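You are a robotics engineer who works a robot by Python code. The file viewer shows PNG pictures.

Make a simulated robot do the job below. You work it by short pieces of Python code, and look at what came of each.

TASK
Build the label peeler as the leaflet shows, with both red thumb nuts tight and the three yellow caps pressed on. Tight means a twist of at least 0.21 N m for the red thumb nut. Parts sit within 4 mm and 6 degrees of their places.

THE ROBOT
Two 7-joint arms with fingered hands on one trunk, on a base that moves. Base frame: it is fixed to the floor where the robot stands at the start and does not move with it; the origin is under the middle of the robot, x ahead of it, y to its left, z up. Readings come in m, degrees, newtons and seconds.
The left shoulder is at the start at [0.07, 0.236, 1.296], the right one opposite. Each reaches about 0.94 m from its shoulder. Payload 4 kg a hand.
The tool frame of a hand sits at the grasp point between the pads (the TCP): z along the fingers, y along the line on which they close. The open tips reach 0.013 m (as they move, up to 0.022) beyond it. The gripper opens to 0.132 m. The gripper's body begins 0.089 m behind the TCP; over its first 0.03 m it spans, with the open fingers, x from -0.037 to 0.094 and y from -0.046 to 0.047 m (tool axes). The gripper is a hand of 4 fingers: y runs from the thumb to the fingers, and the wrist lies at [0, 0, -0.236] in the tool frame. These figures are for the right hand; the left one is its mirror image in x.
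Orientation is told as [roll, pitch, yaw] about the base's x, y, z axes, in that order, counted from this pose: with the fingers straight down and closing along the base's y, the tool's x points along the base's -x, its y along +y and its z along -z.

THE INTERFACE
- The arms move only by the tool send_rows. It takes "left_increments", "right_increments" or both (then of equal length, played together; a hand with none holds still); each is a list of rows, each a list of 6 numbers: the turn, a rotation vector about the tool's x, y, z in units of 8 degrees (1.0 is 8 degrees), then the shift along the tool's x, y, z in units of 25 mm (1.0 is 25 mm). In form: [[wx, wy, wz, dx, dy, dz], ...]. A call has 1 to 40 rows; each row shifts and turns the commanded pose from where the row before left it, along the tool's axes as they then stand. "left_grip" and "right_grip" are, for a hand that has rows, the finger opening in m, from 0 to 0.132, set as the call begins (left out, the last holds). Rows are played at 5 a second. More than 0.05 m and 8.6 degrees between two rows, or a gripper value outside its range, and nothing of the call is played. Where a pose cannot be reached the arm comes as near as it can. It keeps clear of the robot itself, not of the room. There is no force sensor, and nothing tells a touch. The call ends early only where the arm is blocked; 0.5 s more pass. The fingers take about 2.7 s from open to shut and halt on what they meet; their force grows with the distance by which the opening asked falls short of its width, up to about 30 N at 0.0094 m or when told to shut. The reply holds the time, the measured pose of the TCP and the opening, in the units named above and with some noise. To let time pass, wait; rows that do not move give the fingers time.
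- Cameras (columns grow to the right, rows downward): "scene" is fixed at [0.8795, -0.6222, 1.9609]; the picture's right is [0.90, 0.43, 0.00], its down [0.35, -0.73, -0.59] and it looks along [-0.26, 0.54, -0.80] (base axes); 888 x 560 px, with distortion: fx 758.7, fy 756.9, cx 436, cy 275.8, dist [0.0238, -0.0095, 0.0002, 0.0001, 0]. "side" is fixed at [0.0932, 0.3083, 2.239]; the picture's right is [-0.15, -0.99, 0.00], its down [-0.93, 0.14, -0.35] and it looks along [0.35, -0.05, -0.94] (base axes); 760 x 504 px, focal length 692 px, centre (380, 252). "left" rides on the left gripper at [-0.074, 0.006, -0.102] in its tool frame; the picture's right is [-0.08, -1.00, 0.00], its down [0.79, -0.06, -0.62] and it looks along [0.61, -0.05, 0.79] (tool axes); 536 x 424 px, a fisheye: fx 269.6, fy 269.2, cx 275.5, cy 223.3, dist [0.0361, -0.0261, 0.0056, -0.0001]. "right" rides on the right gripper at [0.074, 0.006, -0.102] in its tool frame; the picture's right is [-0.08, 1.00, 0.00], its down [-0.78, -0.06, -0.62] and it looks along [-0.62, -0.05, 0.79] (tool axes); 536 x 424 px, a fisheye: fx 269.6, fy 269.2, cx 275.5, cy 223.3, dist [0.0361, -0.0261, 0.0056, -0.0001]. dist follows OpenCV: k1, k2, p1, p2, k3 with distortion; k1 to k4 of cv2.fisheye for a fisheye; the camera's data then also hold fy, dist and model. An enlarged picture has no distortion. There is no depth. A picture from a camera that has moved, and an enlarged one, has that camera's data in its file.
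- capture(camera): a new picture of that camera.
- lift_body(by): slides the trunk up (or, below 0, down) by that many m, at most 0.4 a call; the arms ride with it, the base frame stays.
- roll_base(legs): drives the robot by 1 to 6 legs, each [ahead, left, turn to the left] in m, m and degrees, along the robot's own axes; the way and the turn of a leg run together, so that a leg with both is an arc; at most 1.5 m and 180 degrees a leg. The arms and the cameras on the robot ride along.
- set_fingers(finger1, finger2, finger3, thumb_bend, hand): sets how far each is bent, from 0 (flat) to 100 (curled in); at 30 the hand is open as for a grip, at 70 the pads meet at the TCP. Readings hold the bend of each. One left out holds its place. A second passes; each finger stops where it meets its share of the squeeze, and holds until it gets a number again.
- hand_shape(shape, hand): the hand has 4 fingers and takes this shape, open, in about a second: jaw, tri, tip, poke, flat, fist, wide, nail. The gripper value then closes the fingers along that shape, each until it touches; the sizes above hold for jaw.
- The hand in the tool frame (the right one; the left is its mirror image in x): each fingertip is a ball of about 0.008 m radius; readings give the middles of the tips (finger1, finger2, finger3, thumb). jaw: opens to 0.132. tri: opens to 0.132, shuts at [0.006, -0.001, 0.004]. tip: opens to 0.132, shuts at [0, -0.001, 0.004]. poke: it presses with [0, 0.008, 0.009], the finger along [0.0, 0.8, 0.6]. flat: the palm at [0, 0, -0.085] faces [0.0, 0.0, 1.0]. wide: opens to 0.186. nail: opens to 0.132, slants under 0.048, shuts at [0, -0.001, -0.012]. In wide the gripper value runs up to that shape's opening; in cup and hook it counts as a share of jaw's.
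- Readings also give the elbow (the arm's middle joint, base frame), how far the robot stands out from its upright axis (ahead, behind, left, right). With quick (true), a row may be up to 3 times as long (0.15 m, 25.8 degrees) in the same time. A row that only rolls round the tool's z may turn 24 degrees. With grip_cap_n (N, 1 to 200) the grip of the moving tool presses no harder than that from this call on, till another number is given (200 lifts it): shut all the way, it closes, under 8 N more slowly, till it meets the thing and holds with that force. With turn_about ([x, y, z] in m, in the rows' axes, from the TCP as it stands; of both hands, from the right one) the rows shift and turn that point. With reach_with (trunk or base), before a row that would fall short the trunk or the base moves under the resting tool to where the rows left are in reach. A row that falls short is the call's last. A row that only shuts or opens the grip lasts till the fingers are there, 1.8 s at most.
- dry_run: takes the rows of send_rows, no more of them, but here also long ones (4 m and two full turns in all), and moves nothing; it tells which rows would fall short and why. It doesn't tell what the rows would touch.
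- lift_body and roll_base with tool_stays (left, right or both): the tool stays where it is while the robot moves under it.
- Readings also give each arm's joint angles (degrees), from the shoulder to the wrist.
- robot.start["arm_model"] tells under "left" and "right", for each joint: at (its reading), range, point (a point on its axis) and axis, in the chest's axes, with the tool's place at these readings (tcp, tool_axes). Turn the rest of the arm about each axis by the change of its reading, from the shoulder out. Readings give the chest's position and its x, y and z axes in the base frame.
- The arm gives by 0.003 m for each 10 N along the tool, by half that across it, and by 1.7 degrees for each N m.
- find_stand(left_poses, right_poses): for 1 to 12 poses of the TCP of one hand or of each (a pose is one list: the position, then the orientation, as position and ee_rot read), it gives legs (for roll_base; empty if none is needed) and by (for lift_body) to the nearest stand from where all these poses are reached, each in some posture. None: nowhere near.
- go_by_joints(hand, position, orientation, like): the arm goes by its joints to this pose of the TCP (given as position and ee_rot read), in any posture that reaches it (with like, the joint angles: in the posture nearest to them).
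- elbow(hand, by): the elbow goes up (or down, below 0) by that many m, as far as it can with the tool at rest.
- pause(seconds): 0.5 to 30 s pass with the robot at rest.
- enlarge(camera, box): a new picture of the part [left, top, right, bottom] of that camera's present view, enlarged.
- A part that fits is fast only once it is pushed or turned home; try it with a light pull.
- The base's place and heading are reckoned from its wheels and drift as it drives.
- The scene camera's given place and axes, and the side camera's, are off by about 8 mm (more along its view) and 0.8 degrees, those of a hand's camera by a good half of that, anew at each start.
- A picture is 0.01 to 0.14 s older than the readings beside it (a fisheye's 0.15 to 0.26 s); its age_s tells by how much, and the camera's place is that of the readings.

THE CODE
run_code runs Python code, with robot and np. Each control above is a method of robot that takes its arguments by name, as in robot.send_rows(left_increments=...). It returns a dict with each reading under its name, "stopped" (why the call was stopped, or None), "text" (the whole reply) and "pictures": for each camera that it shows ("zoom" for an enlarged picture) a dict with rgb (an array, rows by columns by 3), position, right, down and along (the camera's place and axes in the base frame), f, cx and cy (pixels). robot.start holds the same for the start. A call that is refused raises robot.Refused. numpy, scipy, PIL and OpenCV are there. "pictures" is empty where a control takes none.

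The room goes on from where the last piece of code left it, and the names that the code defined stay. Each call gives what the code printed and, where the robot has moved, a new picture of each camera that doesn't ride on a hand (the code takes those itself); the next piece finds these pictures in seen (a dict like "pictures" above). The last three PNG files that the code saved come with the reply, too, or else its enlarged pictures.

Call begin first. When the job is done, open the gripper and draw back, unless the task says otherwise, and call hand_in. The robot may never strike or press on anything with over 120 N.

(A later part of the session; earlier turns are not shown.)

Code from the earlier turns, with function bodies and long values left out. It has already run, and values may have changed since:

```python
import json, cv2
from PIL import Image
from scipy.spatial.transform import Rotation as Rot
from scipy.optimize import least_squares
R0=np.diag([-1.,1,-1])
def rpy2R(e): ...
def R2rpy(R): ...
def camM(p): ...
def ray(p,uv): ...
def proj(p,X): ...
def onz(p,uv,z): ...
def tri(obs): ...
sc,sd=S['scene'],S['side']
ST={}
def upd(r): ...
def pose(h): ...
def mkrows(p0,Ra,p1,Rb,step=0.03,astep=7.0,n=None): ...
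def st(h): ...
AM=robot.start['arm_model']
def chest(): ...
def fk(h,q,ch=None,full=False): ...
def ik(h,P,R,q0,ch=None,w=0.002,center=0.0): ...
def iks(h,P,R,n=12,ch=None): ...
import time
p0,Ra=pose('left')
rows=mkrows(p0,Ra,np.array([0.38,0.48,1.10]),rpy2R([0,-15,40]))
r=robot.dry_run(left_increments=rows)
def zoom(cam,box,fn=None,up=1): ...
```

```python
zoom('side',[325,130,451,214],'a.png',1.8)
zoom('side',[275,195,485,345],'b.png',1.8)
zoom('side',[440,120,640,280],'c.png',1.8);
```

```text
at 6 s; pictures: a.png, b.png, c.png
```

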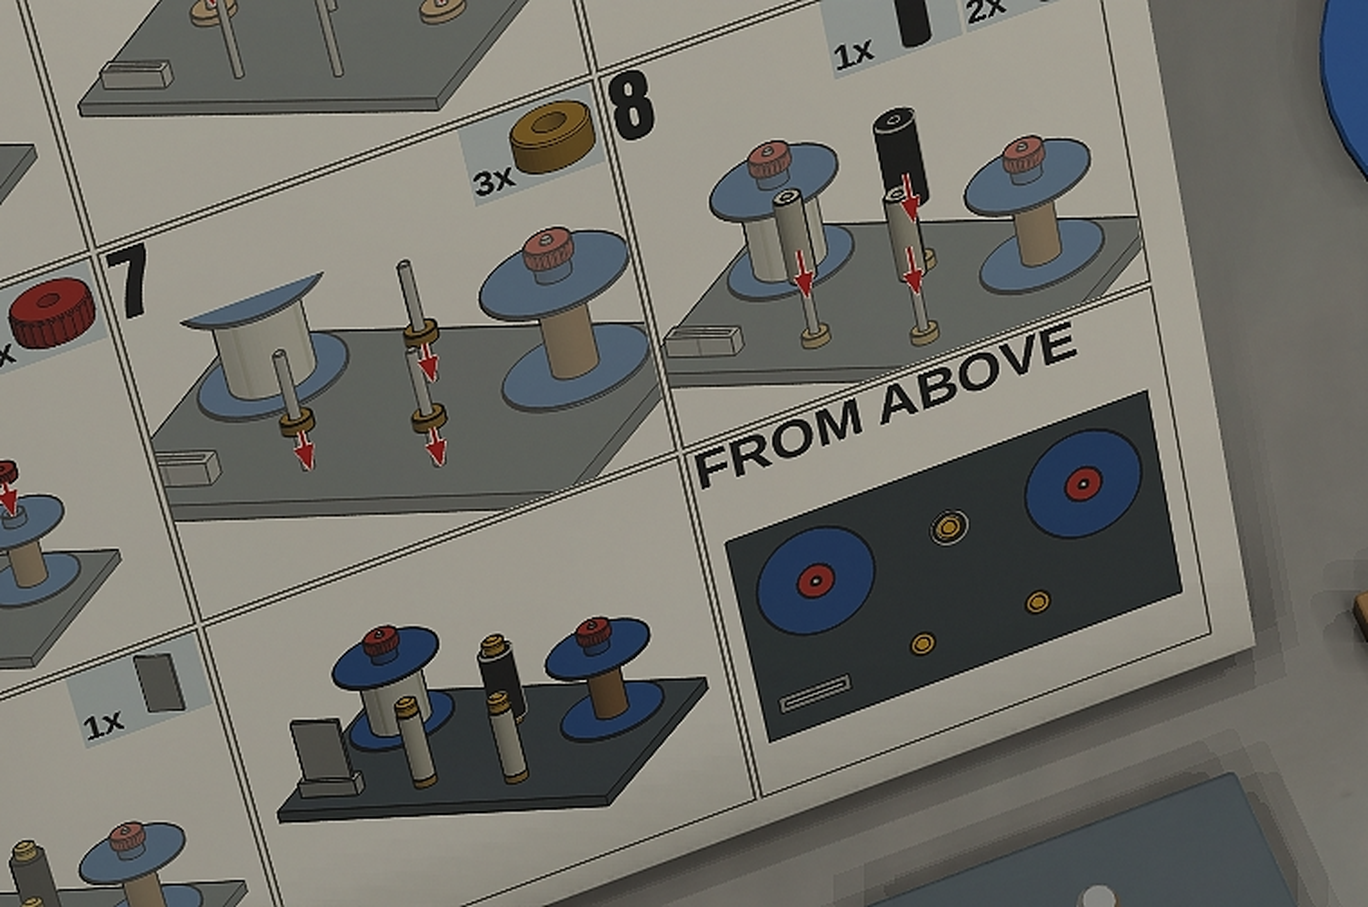

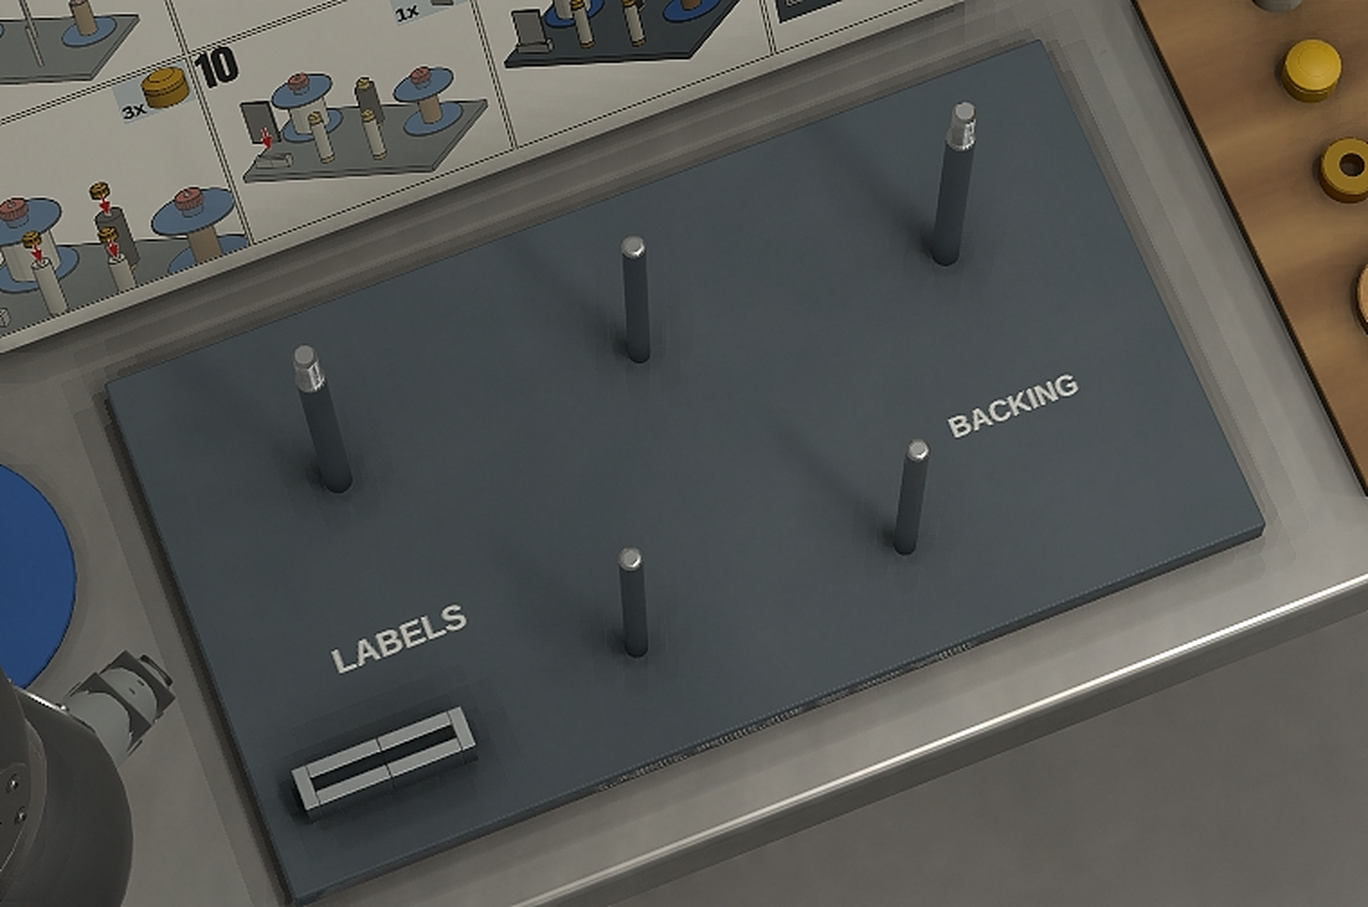

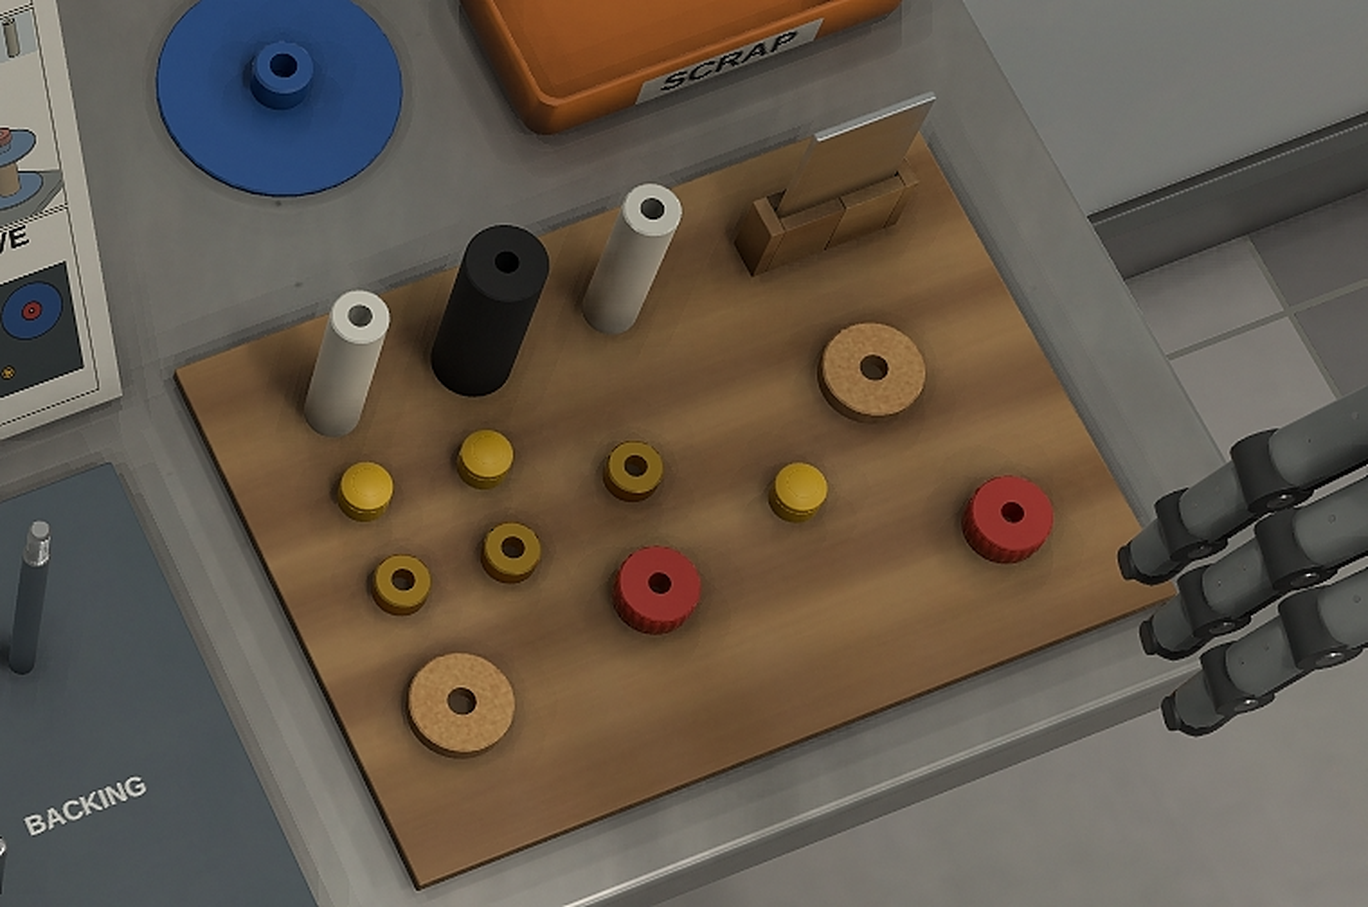

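```python
L=[]
for i in range(8):
    r=upd(robot.pause(seconds=0.5))
    c_=robot.capture(camera='right'); p=c_['pictures']['right']
    print(r['t'],r['right_position'],r['right_ee_rot'],r['robot x, y, heading'],r['chest position'],'|',p['position'],p['along'],p['right'], c_.get('right_position'))
print(c_.keys()); print(c_['text'])
z=zoom('right',[150,100,400,300],'a.png'); print({k:v for k,v in z.items() if k!='rgb'},z['rgb'].shape)
```

```text
6.4 [0.4365, -0.2059, 1.2216] [0.0, 0.2, 0.1] [-0.0007, -0.0031, -0.1] [0.0038, 0.0022, 1.4417] | [ 0.3638 -0.2005  1.323 ] [ 0.6135 -0.0483 -0.7882] [ 0.0773  0.997  -0.0009] None
7.0 [0.4366, -0.206, 1.2216] [0.0, 0.2, 0.1] [-0.0007, -0.0031, -0.1] [0.0038, 0.0022, 1.4417] | [ 0.3639 -0.2006  1.323 ] [ 0.6135 -0.0482 -0.7882] [ 0.0773  0.997  -0.0009] None
7.5 [0.4365, -0.206, 1.2216] [0.0, 0.2, 0.1] [-0.0007, -0.0031, -0.1] [0.0038, 0.0022, 1.4417] | [ 0.3638 -0.2005  1.323 ] [ 0.6136 -0.0482 -0.7882] [ 0.0772  0.997  -0.0008] None
8.0 [0.4365, -0.206, 1.2216] [0.0, 0.2, 0.1] [-0.0007, -0.0031, -0.1] [0.0037, 0.0022, 1.4417] | [ 0.3638 -0.2006  1.323 ] [ 0.6136 -0.0482 -0.7882] [ 0.0772  0.997  -0.0009] None
8.5 [0.4365, -0.206, 1.2216] [0.0, 0.2, 0.1] [-0.0007, -0.0031, -0.1] [0.0038, 0.0022, 1.4417] | [ 0.3638 -0.2005  1.323 ] [ 0.6135 -0.0482 -0.7882] [ 0.0773  0.997  -0.0009] None
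9.0 [0.4365, -0.206, 1.2216] [0.0, 0.2, 0.1] [-0.0007, -0.0031, -0.1] [0.0038, 0.0022, 1.4417] | [ 0.3638 -0.2006  1.323 ] [ 0.6136 -0.0482 -0.7882] [ 0.0773  0.997  -0.0009] None
9.5 [0.4365, -0.206, 1.2216] [0.0, 0.2, 0.1] [-0.0007, -0.0031, -0.1] [0.0038, 0.0022, 1.4417] | [ 0.3638 -0.2005  1.323 ] [ 0.6135 -0.0482 -0.7882] [ 0.0772  0.997  -0.0009] None
10.0 [0.4365, -0.206, 1.2216] [0.0, 0.2, 0.1] [-0.0007, -0.0031, -0.1] [0.0038, 0.0022, 1.4417] | [ 0.3638 -0.2006  1.323 ] [ 0.6136 -0.0482 -0.7882] [ 0.0773  0.997  -0.0009] None
dict_keys(['stopped', 'text', 'taken', 'pictures'])
taken
{'position': array([ 0.3638, -0.2006,  1.323 ]), 'right': array([ 0.0773,  0.997 , -0.0009]), 'down': array([ 0.7859, -0.0604,  0.6155]), 'along': array([ 0.6136, -0.0482, -0.7882]), 'f': 501.0, 'cx': 269.1, 'cy': 321.8, 'age_s': 0.244} (536, 536, 3)
at 10 s; pictures: scene, side, a.png
```

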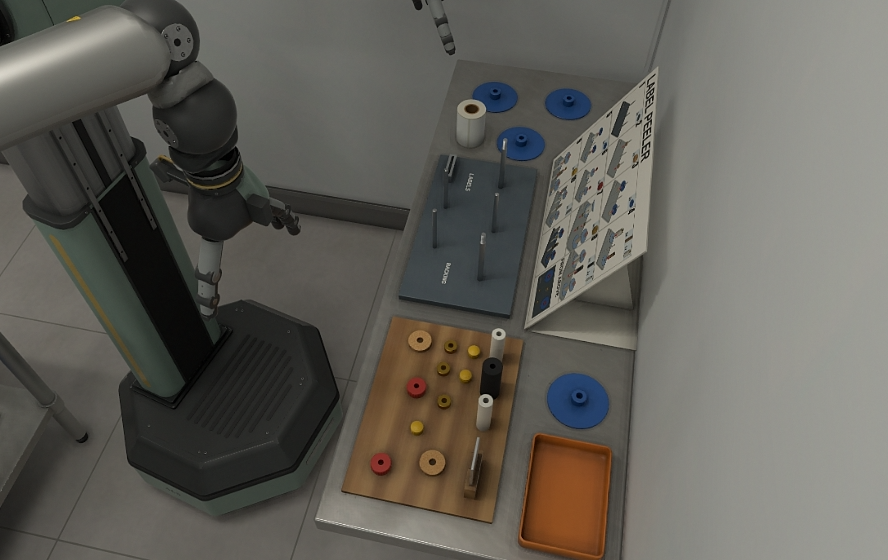

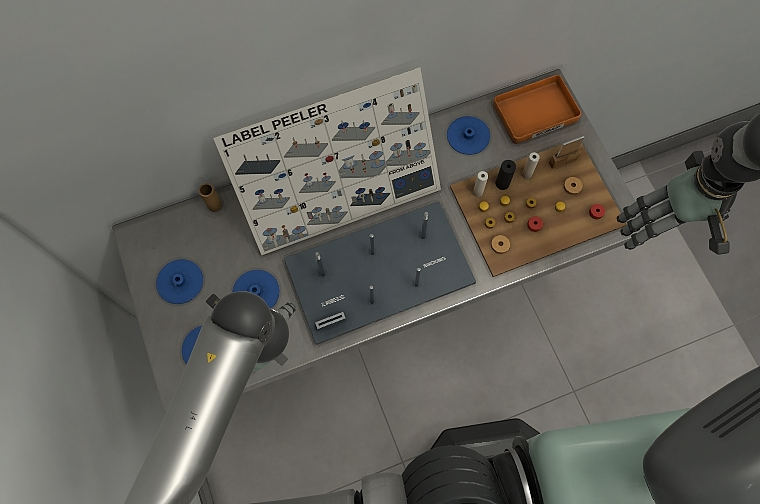

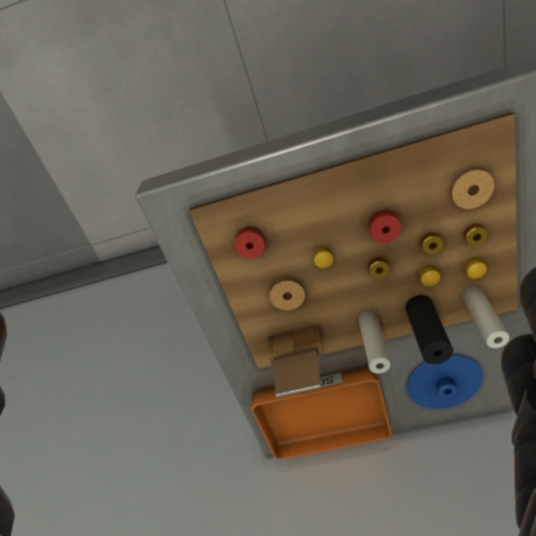

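```python
def rodr(a,th):
    K=np.array([[0,-a[2],a[1]],[a[2],0,-a[0]],[-a[1],a[0],0]]);return np.eye(3)+np.sin(th)*K+(1-np.cos(th))*K@K
KM={h:dict(ax=np.array([np.array(a)/np.linalg.norm(a) for a in AM[h]['axis']]),pt=np.array(AM[h]['point']),at=np.array(AM[h]['at']),rg=np.array(AM[h]['range']),tcp=np.array(AM[h]['tcp']),Rt=np.array(AM[h]['tool_axes']).T) for h in AM}
def fkc(h,q):
    m=KM[h];R=np.eye(3);t=np.zeros(3);pts=np.zeros((7,3));axs=np.zeros((7,3))
    for i in range(7):
        a=m['ax'][i];p=m['pt'][i];pts[i]=R@p+t;axs[i]=R@a
        Ri=rodr(a,np.radians(q[i]-m['at'][i]));t=R@(p-Ri@p)+t;R=R@Ri
    return R@m['tcp']+t,R@m['Rt'],pts,axs
def ikc(h,P,R,q0,it=60,freeyaw=False):
    # chest frame IK, pushes away from limits
    m=KM[h];q=np.array(q0,float);rg=m['rg']
    for k in range(it):
        p,r,pts,axs=fkc(h,q)
        e=np.r_[P-p,cv2.Rodrigues(R@r.T)[0].ravel()*0.3]
        J=np.r_[np.cross(axs,p-pts).T,axs.T*0.3]
        Jp=J.T@np.linalg.inv(J@J.T+1e-5*np.eye(6))
        g=np.exp(-(q-rg[:,0])/10)-np.exp(-(rg[:,1]-q)/10)
        if freeyaw: g[6]=0
        g=g/max(np.abs(g).max(),0.02)*np.radians(3 if k<it-15 else 0.5 if k<it-4 else 0)
        dq=np.degrees(Jp@e+(np.eye(7)-Jp@J)@g);s=np.abs(dq).max()
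        if s>15:dq*=15/s
        q7=q[6]+dq[6];q=np.clip(q+dq,rg[:,0],rg[:,1])
        if freeyaw:q[6]=(q7+180)%360-180
    p,r,pts,axs=fkc(h,q);err=np.linalg.norm(np.r_[P-p,cv2.Rodrigues(R@r.T)[0].ravel()*0.3])
    mg=np.minimum(q-rg[:,0],rg[:,1]-q)
    return q,err,(mg[:6].min() if freeyaw else mg.min())
t0=time.time()
ys=np.arange(-0.6,0.31,0.1)
for name,q0 in [('up',[80,30,-110,80,-65,0,50]),('down',[20,5,0,80,-30,-95,0])]:
  for dz in [-0.57,-0.40]:
    print(name,dz,' y:',np.round(ys,1))
    for x in np.arange(0.3,0.76,0.1):
        row=[]
        for y in ys:
            q,err,mg=ikc('right',np.array([x,y,dz]),R0,q0,it=40,freeyaw=True)
            row.append('%4d'%mg if err<0.002 else '   .')
        print('x %.1f'%x,''.join(row))
print(time.time()-t0)
```

```text
up -0.57  y: [-0.6 -0.5 -0.4 -0.3 -0.2 -0.1 -0.   0.1  0.2  0.3]
x 0.3   42  40  32  27  26  23  21  13   .   .
x 0.4   34  33  31  29  27  25  23  14   .   .
x 0.5   32  30  29  28  27  25  23   7   .   .
x 0.6    .  14  28  27  26  24   7   .   .   .
x 0.7    .   .   .   .   .   .   .   .   .   .
up -0.4  y: [-0.6 -0.5 -0.4 -0.3 -0.2 -0.1 -0.   0.1  0.2  0.3]
x 0.3   10   9   8   3   2   8  19  11   .   .
x 0.4   11  10  12  15  18  21  22  14   0   .
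x 0.5   15  15  16  18  20  22  21  13   .   .
x 0.6    6  17  18  19  20  20  18   .   .   .
x 0.7    .   .   .  14  15   2   .   .   .   .
down -0.57  y: [-0.6 -0.5 -0.4 -0.3 -0.2 -0.1 -0.   0.1  0.2  0.3]
x 0.3   17  15   6   5  16  18  16  16   5   .
x 0.4   23  17  15  14  16  16  16  11   1   .
x 0.5   34  25  20  18  18  17  14   7   .   .
x 0.6    .  31  33  29  26  21  13   .   .   .
x 0.7    .   .   .   .   .   .   .   .   .   .
down -0.4  y: [-0.6 -0.5 -0.4 -0.3 -0.2 -0.1 -0.   0.1  0.2  0.3]
x 0.3    .   .   .   .   .   .   .   .   .   .
x 0.4    .   .   .   .   .   .   .   .   .   .
x 0.5    0   .   .   .   .   .   .   0   .   .
x 0.6   20   4   .   .   .   .   3   .   .   .
x 0.7    .  15  22  16  14  15   7   .   .   .
5.6632866859436035
at 10 s; pictures: none, as the robot has not moved
```

```python
TH=np.radians(13.0)
def vu(P): P=np.array(P,float); return np.array([np.cos(TH)*P[0]+np.sin(TH)*P[1],-np.sin(TH)*P[0]+np.cos(TH)*P[1]]+list(P[2:]))
def xy(V): V=np.array(V,float); return np.array([np.cos(TH)*V[0]-np.sin(TH)*V[1],np.sin(TH)*V[0]+np.cos(TH)*V[1]]+list(V[2:]))
print('left wall floor (side)',vu(onz(sd,(190,419),0)),vu(onz(sd,(213,500),0)))
print('left wall floor (scene)',vu(onz(sc,(405,229),0)),vu(onz(sc,(260,209),0)))
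print('back wall floor (side)',vu(onz(sd,(622,166),0)),vu(onz(sd,(755,119),0)))
print('table',[vu(onz(sd,uv,0.86)) for uv in [(112,227),(167,418),(563,68),(653,230)]])
print('base front',tri([(sc,(318,337)),(sd,(443,430))]),tri([(sc,(336,385)),(sd,(520,420))]))
print('left elbow',vu(ST['left_elbow']),ST['stands out'])
zoom('scene',[100,180,460,540],'a.png');
z=robot.capture(camera='left')['pictures']['left'];Image.fromarray(z['rgb']).resize((1072,848)).save('b.png')
```

```text
left wall floor (side) [0.6343 0.739  0.    ] [0.3754 0.7412 0.    ]
left wall floor (scene) [ 0.2589  0.7801 -0.    ] [-0.2485  0.7592 -0.    ]
back wall floor (side) [ 0.9246 -0.965   0.    ] [ 0.9158 -1.5191  0.    ]
table [array([0.9051, 0.6059, 0.86  ]), array([0.4705, 0.6037, 0.86  ]), array([ 0.9113, -0.4822,  0.86  ]), array([ 0.47  , -0.4748,  0.86  ])]
base front (array([0.2438, 0.1129, 0.4601]), [np.float64(0.0171), np.float64(0.0171)]) (array([ 0.2948, -0.0324,  0.4874]), [np.float64(0.0563), np.float64(0.0563)])
left elbow [0.2049 0.552  1.4177] [0.485, 0.288, 0.658, 0.536]
at 10 s; pictures: a.png, b.png
```

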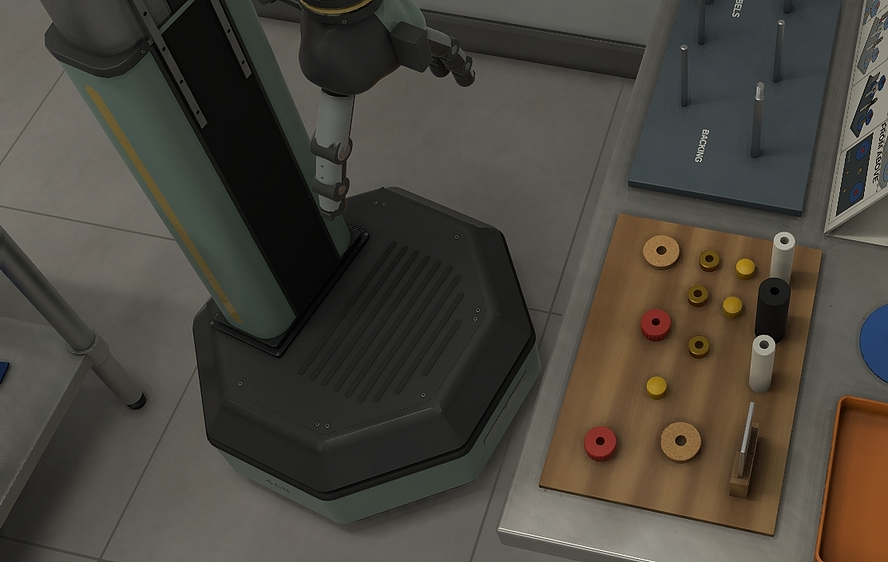

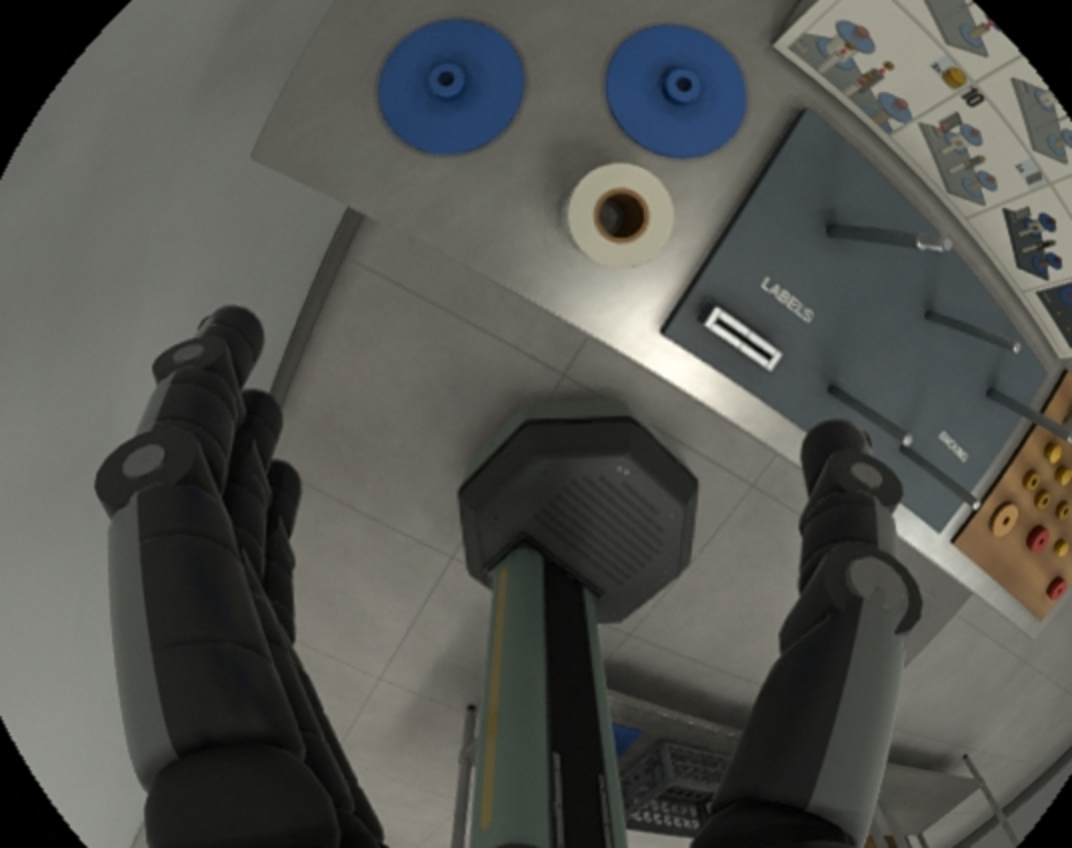

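```python
def path_rows(h,way,step=0.03,astep=7.0,start=None):
    p,R=pose(h) if start is None else start;rows=[]
    for P,Rb in way:
        P=np.array(P,float);rows+=mkrows(p,R,P,Rb,step,astep);p,R=P,Rb
    return rows
rows=path_rows('left',[([0.28,0.40,1.0],rpy2R([0,-25,40])),([0.20,0.38,0.80],rpy2R([0,-25,40])),([0.16,0.38,0.62],rpy2R([0,-15,40]))])
print(len(rows))
r=robot.dry_run(left_increments=rows); print(r['text'][:400])
if 'fall short' not in r['text']:
    upd(robot.send_rows(left_increments=rows)); st('left'); print(ST['stands out'],ST['left_elbow'],ST['chest position'])
```

```text
21
every row is in reach
left fingertips at the last pose, as now bent (base frame): [[0.132, 0.451, 0.621], [0.115, 0.437, 0.615], [0.099, 0.422, 0.609], [0.212, 0.322, 0.616]]
left t 15.3 pos [0.1635, 0.3786, 0.6197] rot [0.0, -14.9, 40.6] gap 0.1318 j [20.5, 44.5, -119.1, 73.5, 10.3, -38.3, -124.5] stopped None
[0.485, 0.288, 0.539, 0.537] [0.1511, 0.4601, 1.1823] [0.0027, 0.0008, 1.4403]
at 15 s; pictures: scene, side
```

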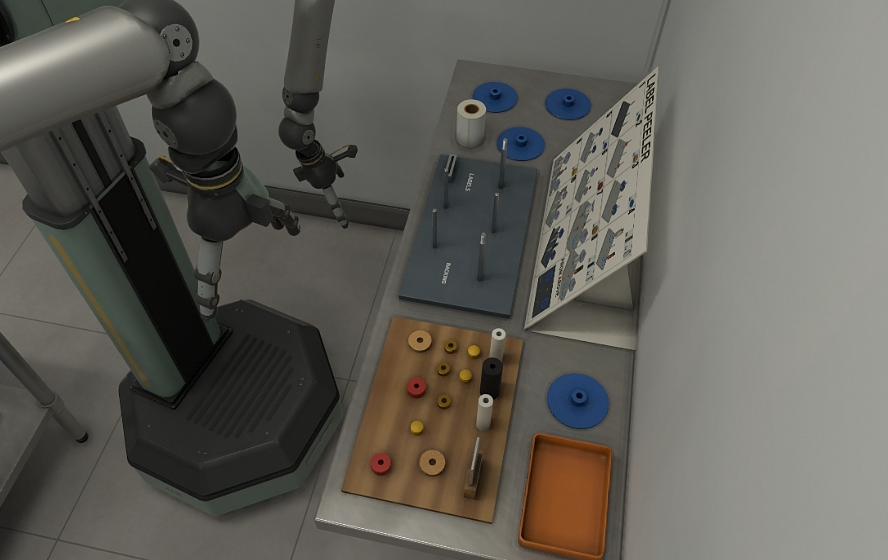

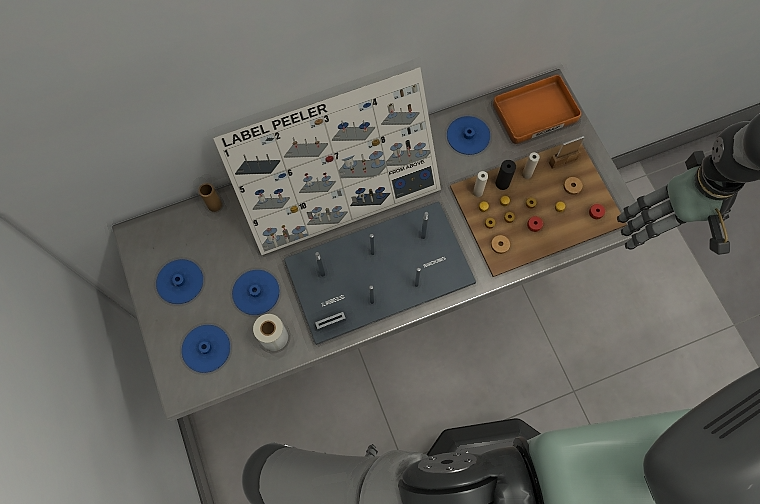

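```python
def tiles(cam,x0,y0,x1,y1,k=5.0):
    W,H=(888,560) if cam=='scene' else (760,504)
    w,h=W/k,H/k;out=[]
    nx=int(np.ceil((x1-x0-w)/(w*0.8)))+1;ny=int(np.ceil((y1-y0-h)/(h*0.75)))+1
    for cx in np.linspace(x0,x1-w,max(nx,1)):
        for cy in np.linspace(y0,y1-h,max(ny,1)):
            out.append(zoom(cam,[cx,cy,cx+w,cy+h]))
    return out
t0=time.time()
T0={'scene':tiles('scene',335,60,635,530),'side':tiles('side',140,90,640,390)}
print({k:len(v) for k,v in T0.items()},time.time()-t0)
upd(robot.roll_base(legs=[[0.11,0.055,0],[0,0,35]])); st('right'); print(ST['robot x, y, heading'],ST['chest position'],ST['stands out'])
```

```text
{'scene': 12, 'side': 16} 27.761892318725586
right t 18.4 pos [0.5913, 0.125, 1.2192] rot [0.0, 0.1, 33.7] gap 0.1319 j [117.1, 45.8, -105.2, 123.9, -83.4, 18.0, 76.6] stopped None
[0.1117, 0.0549, 33.8] [0.1147, 0.0563, 1.4401] [0.486, 0.288, 0.538, 0.537]
at 18 s; pictures: scene, side, 076_zoom.png, 077_zoom.png, 078_zoom.png
```

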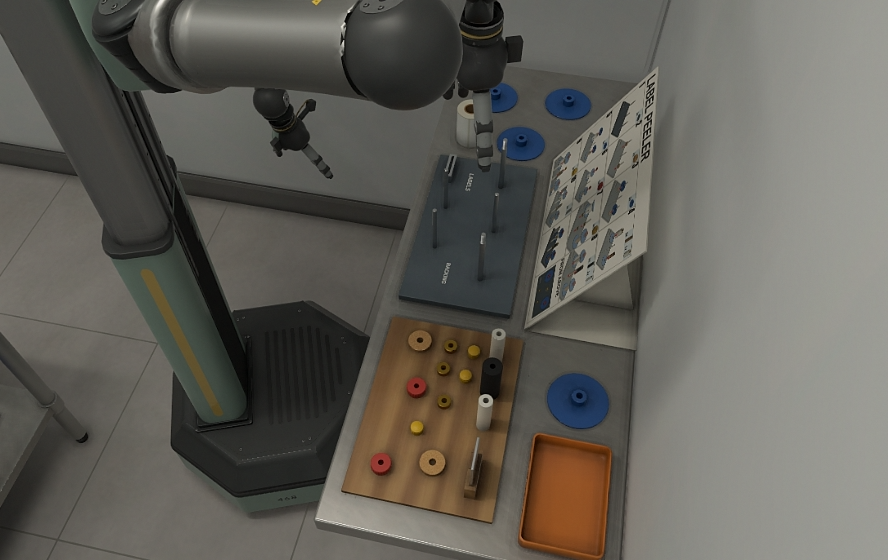

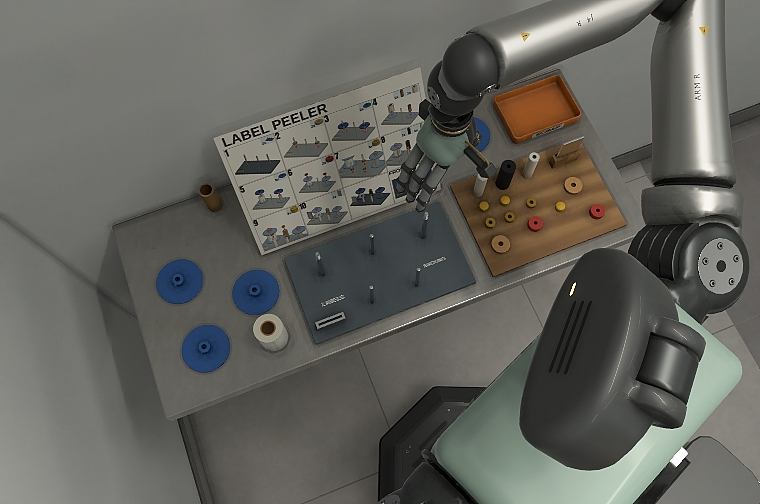

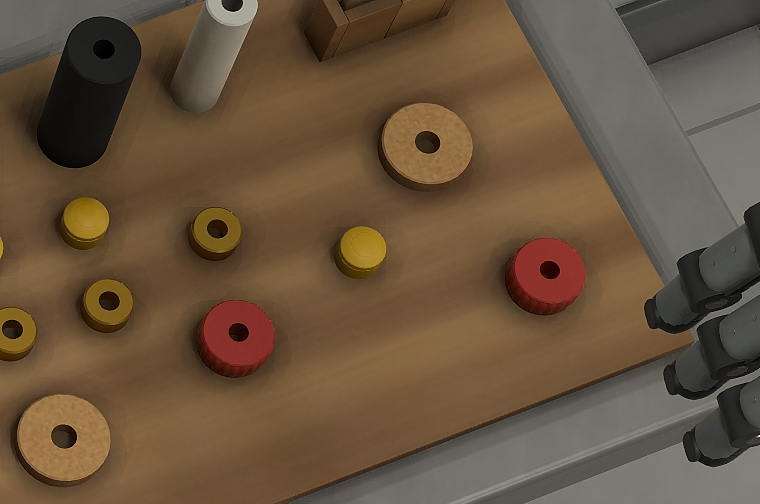

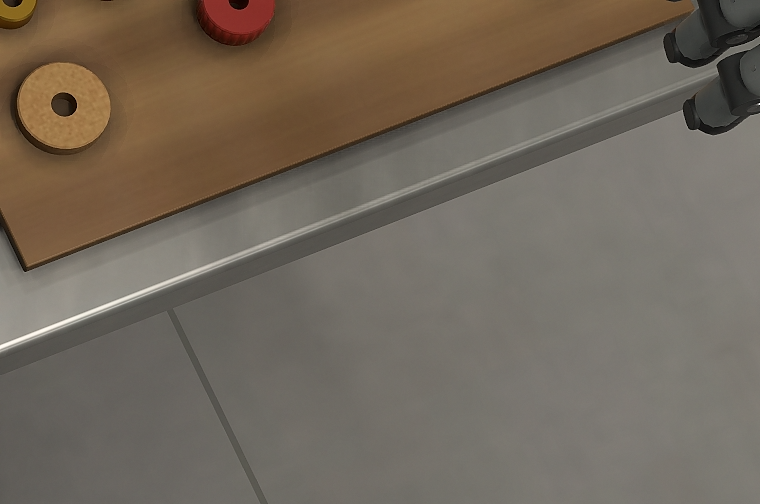

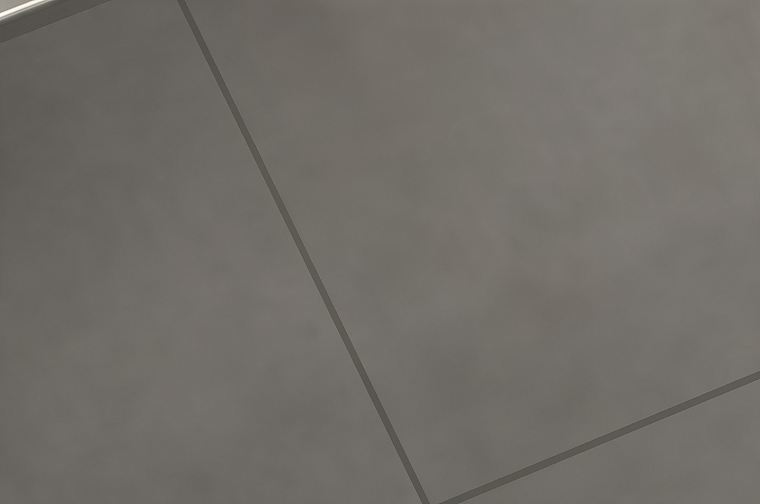

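```python
CMD={}
def apply_rows(p,R,rows):
    p=p.copy();R=R.copy()
    for r in rows:
        p=p+R@(np.array(r[3:])*0.025);R=R@Rot.from_rotvec(np.radians(np.array(r[:3])*8)).as_matrix()
    return p,R
def resync(h): CMD[h]=pose(h)
def send(h,rows,grip=None,cap=None,check=False,**kw):
    if check:
        for_t=robot.dry_run(**{h+'_increments':rows[:40]})['text']
        if 'fall short' in for_t: raise RuntimeError(for_t[:400])
    for i in range(0,len(rows),40):
        a={h+'_increments':rows[i:i+40]}
        if grip is not None and i==0: a[h+'_grip']=float(grip)
        if cap is not None and i==0: a['grip_cap_n']=float(cap)
        a.update(kw)
        r=upd(robot.send_rows(**a)); CMD[h]=apply_rows(*CMD[h],rows[i:i+40])
        if r['stopped']:
            print('STOPPED',r['stopped']); resync(h); raise RuntimeError('stopped: '+str(r['stopped']))
    return r
def go(h,P,R=None,step=0.03,astep=7.0,grip=None,cap=None,check=True,via=()):
    if R is None: R=CMD[h][1]
    rows=path_rows(h,list(via)+[(P,R)],step,astep,start=CMD[h])
    return send(h,rows,grip,cap,check)
def wait(s=0.5): return upd(robot.pause(seconds=s))
def err(h):
    p,R=pose(h);return (p-CMD[h][0])*1000,np.degrees(Rot.from_matrix(R@CMD[h][1].T).as_rotvec())
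def shot(h):
    p=robot.capture(camera=h)['pictures'][h];p['cam']=h;p['tcp']=pose(h);return p
def mont(ims,fn,cols=3,scale=1.0):
    ims=[i['rgb'] if isinstance(i,dict) else i for i in ims]
    H=max(i.shape[0] for i in ims);W=max(i.shape[1] for i in ims);rows=(len(ims)+cols-1)//cols
    M=np.zeros((rows*H,min(cols,len(ims))*W,3),np.uint8)
    for k,i in enumerate(ims): M[k//cols*H:k//cols*H+i.shape[0],k%cols*W:k%cols*W+i.shape[1]]=i
    im=Image.fromarray(M)
    if scale!=1: im=im.resize((int(im.width*scale),int(im.height*scale)),Image.LANCZOS)
    im.save(fn)
def Y(yaw,roll=0,pitch=0): return rpy2R([roll,pitch,13+yaw])
resync('right');resync('left')
CAL=[]
for V,yaw in [((0.55,0.10,1.08),0),((0.55,-0.08,1.06),0),((0.55,-0.26,1.02),0),((0.58,-0.22,1.03),60),((0.60,0.05,1.07),70),((0.62,0.12,1.07),140)]:
    go('right',xy(V),Y(yaw)); wait(0.5); print(err('right'),ST['right_joint angles'],ST['chest position'])
    CAL.append(shot('right'))
mont(CAL,'a.png')
```

```text
(array([ 1.3916, -0.8601,  0.3   ]), array([-0.1199,  0.075 , -0.0999])) [104.6, 22.7, -116.4, 117.5, -65.7, 2.8, 112.9] [0.1143, 0.0574, 1.4398]
(array([-0.5996, -1.9735,  2.    ]), array([-0.0224,  0.0975, -0.1   ])) [107.0, 54.4, -125.4, 134.5, -67.7, -7.5, 96.1] [0.1134, 0.0564, 1.4396]
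(array([-0.8908, -0.7869,  2.8   ]), array([-0.0224,  0.0975, -0.1   ])) [107.1, 92.1, -130.0, 129.5, -72.6, -14.7, 55.9] [0.1137, 0.0555, 1.4422]
(array([-1.6239,  0.1898,  3.6   ]), array([-0.2575,  0.1836, -0.1003])) [106.7, 82.1, -126.4, 128.2, -72.9, -10.3, 4.6] [0.1142, 0.0558, 1.4314]
(array([-1.4745,  1.8109,  1.5   ]), array([-0.1985,  0.0247, -0.2   ])) [101.4, 33.0, -113.6, 115.1, -70.4, 1.4, 31.2] [0.1141, 0.0577, 1.4333]
(array([-0.1153,  0.9059,  2.2   ]), array([-0.1819, -0.3562, -0.1   ])) [105.4, 20.1, -119.0, 103.4, -64.0, 8.4, -37.7] [0.1147, 0.0579, 1.4306]
at 37 s; pictures: scene, side, a.png
```

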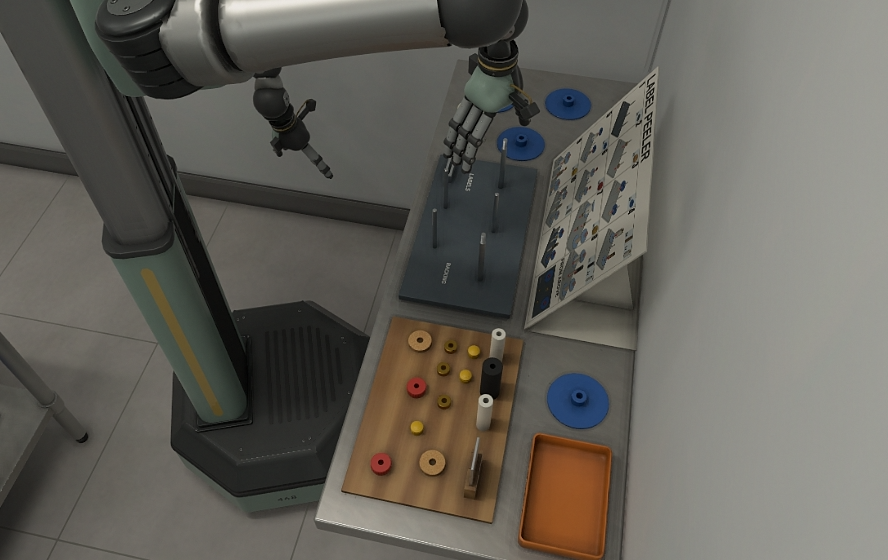

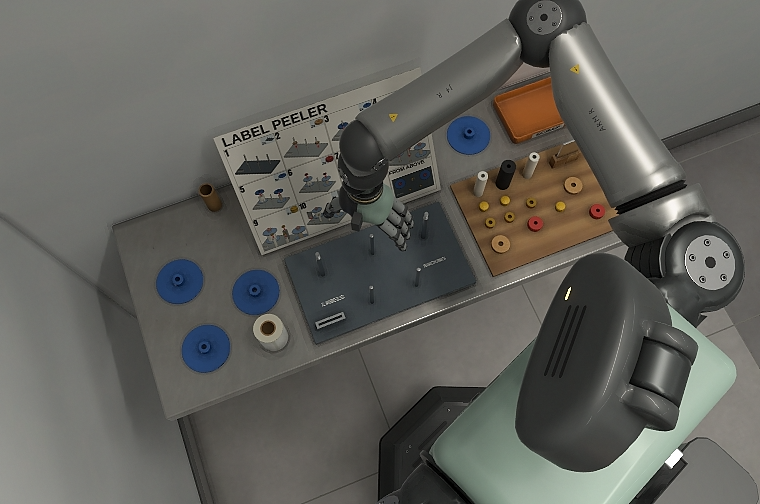

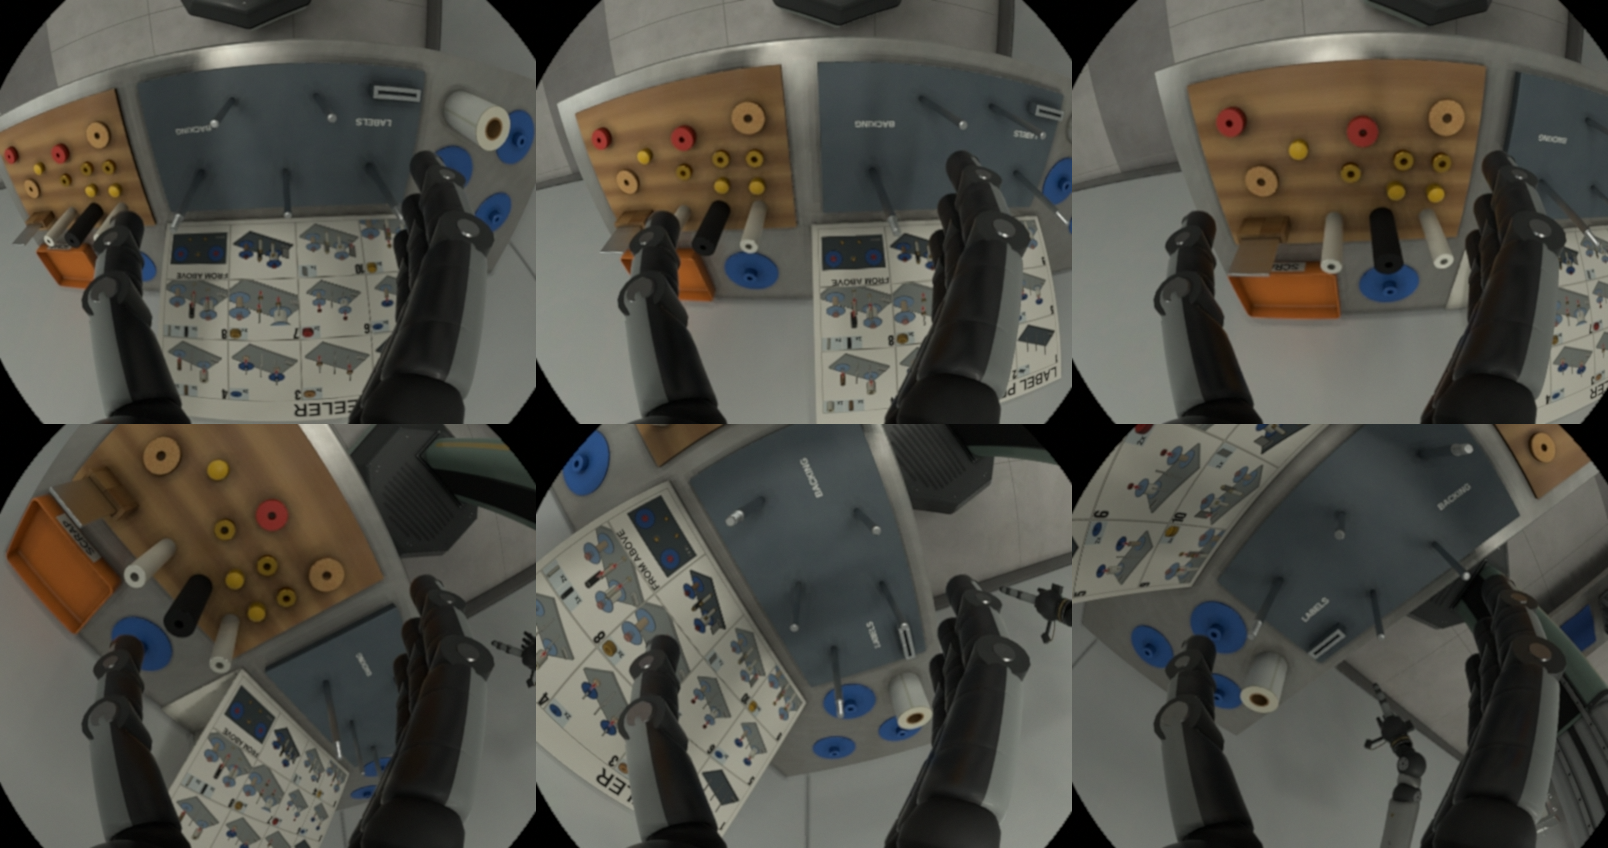

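```python
from scipy import ndimage as ndi
# camera corrections: (rotvec in camera axes, shift in camera axes); fixed cameras also get the world->current base frame offset
COR={k:np.zeros(6) for k in ['scene','side','left','right']}
def cor(p,c=None):
    c=COR[p['cam']] if c is None else c
    M=camM(p);U,_,Vt=np.linalg.svd(M);M=U@Vt
    q=dict(p);q['position']=p['position']+M@c[3:6];M=M@Rot.from_rotvec(c[:3]).as_matrix()
    q['right'],q['down'],q['along']=M[:,0],M[:,1],M[:,2];return q
for k in T0:
    for p in T0[k]: p['cam']=k
sc['cam']='scene';sd['cam']='side'
def ortho(p,X,half,res=1e-4,ex=(1,0,0),ey=(0,1,0)):
    n=int(half/res);g=np.arange(-n,n+1)*res;gx,gy=np.meshgrid(g,g)
    W=np.array(X)+gx[...,None]*np.array(ex)+gy[...,None]*np.array(ey)
    uv=proj(p,W.reshape(-1,3)).reshape(2*n+1,2*n+1,2).astype(np.float32)-PIX
    return cv2.remap(p['rgb'],uv[...,0],uv[...,1],cv2.INTER_CUBIC,borderMode=cv2.BORDER_REPLICATE),n
PIX=np.float32(0.5)
def findcirc(p,X,r,s=0.003,dr=0.0008,pol=0,res=None,arc=None,ex=(1,0,0),ey=(0,1,0),chan=None):
    # pol +1: inside darker; -1: inside brighter; 0: any colour edge
    res=res or max(1e-4,r/120)
    im,n=ortho(p,X,r+dr+s+0.002,res,ex,ey)
    f=im.astype(np.float32)
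    f=np.sqrt(f+4)*10
    if chan is not None: f=(f@np.array(chan,np.float32))[...,None]
    elif pol: f=f.mean(2,keepdims=True)
    f=ndi.gaussian_filter(f,(1.8,1.8,0));gy,gx=np.gradient(f,axis=(0,1))
    a=np.linspace(0,2*np.pi,72,endpoint=False) if arc is None else np.radians(np.linspace(arc[0],arc[1],60))
    ca,sa=np.cos(a),np.sin(a)
    def G(x,y,ca,sa,order=0):
        if order==0:
            xi=np.clip(np.round(x).astype(int),0,2*n);yi=np.clip(np.round(y).astype(int),0,2*n);g=gx[yi,xi]*ca[...,None]+gy[yi,xi]*sa[...,None]
        else:
            g=np.stack([ndi.map_coordinates(gx[...,c],[y,x],order=1)*ca+ndi.map_coordinates(gy[...,c],[y,x],order=1)*sa for c in range(f.shape[2])],-1)
        return g[...,0]*pol if pol else np.linalg.norm(g,axis=-1)
    o=np.arange(-s/res,s/res+.1,max(1.5,s/res/25));ox,oy=np.meshgrid(o,o);best=(-1e9,)
    for rr in np.arange((r-dr)/res,(r+dr)/res+.1,1.5):
        g=G(n+ox[...,None]+rr*ca,n+oy[...,None]+rr*sa,ca,sa);sco=(np.sign(g)*np.sqrt(np.abs(g))).mean(-1);k=np.unravel_index(sco.argmax(),sco.shape)
        if sco[k]>best[0]:best=(sco[k],ox[k],oy[k],rr)
    c=np.array(best[1:])
    for it in range(2):
        t=np.arange(-5,5.01,0.25);rr=c[2]+t
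        g=G(n+c[0]+rr[None]*ca[:,None],n+c[1]+rr[None]*sa[:,None],ca[:,None]+0*t,sa[:,None]+0*t,1)
        k=g.argmax(1);w=np.maximum(g.max(1),0);ok=(k>0)&(k<len(t)-1);w=np.minimum(w/(np.median(w)+1e-6),1)*ok
        px=c[0]+rr[k]*ca;py=c[1]+rr[k]*sa
        sol=least_squares(lambda v:np.r_[w*(np.hypot(px-v[0],py-v[1])-v[2]),(v[2]-r/res)*(0 if dr>0 else 100)],c,loss='cauchy',f_scale=0.7);c=sol.x
    e=np.abs(np.hypot(px-c[0],py-c[1])-c[2]);inl=float(np.mean((e<1.5)&(w>0.2)))
    vis=im.copy();vis=cv2.resize(vis,(240,240),interpolation=cv2.INTER_AREA);k=240/(2*n+1)
    for aa in a[::3]: cv2.circle(vis,(int(round((n+c[0]+.5+c[2]*np.cos(aa))*k-.5)),int(round((n+c[1]+.5+c[2]*np.sin(aa))*k-.5))),0,(0,255,0),1)
    C=np.array(X,float)+c[0]*res*np.array(ex)+c[1]*res*np.array(ey)
    return dict(X=C,r=c[2]*res,inl=inl,score=best[0],vis=vis,uv=proj(p,C))
def label(im,t): cv2.putText(im,t,(2,12),cv2.FONT_HERSHEY_SIMPLEX,0.42,(255,255,0),1);return im
def besttile(ts,X,useraw=False):
    d=[np.max(np.abs(proj(t if useraw else cor(t),X)/[t['rgb'].shape[1],t['rgb'].shape[0]]-0.5)) for t in ts];return ts[int(np.argmin(d))]
F={ # name: scene px, side px, radius, polarity
'corkA':((419.5,340.5),(501,244),.0055,1),'corkB':((432.5,462),(574,185),.0055,1),'redA':((416.5,386),(536,223),.0045,1),'redB':((381,462.5),(598.5,210.5),.0045,1),
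'brass1':((451,345.5),(490.5,222),.0045,1),'brass2':((443.5,368),(510,216.5),.0045,1),'brass3':((444,401),(532,202),.0045,1),
'white1':((499,333.5),(483.5,175.5),.0045,1),'black':((492.5,366),(509,166),.0045,1),'white2':((485.5,401),(534.5,157),.0045,1),
'blue4':((579.5,395.5),(469.5,131.5),.0055,1),'blue3':((521.5,138),(254.5,288.5),.0055,1),'blue1':((569,98.5),(177.5,278.5),.0055,1),'blue2':((495.5,91.5),(203.5,346),.0055,1),
'roll':((472,107.5),(268,328),.0125,1),
'sB':((483,234.5),(427,214),.0035,-1),'sL':((504.5,140.5),(318,255),.0035,-1),'pM':((496.5,194.5),(372,236),.0035,-1),'pR':((434.5,210),(419,270),.0035,-1),'pL':((446.5,169.5),(371.5,287.5),.0035,-1)}
OBS=[];vis=[];LM={}
for n,(a,b,r,pol) in F.items():
    X,_=tri([(sc,a),(sd,b)]);LM[n]=X
    for cam,p,uv in[('scene',sc,a),('side',sd,b)]:
        X0=onz(p,np.array(uv)+0.5,X[2]);t=besttile(T0[cam],X0,True)
        o=findcirc(t,X0,r,s=0.004,dr=0.0012,pol=pol);OBS.append((n,t,o['uv']));vis.append(label(o['vis'],'%s %s r%.2f %.2f'%(n,cam,o['r']*1e3,o['inl'])))
mont(vis,'a.png',8)
```

```text
at 37 s; pictures: a.png
```

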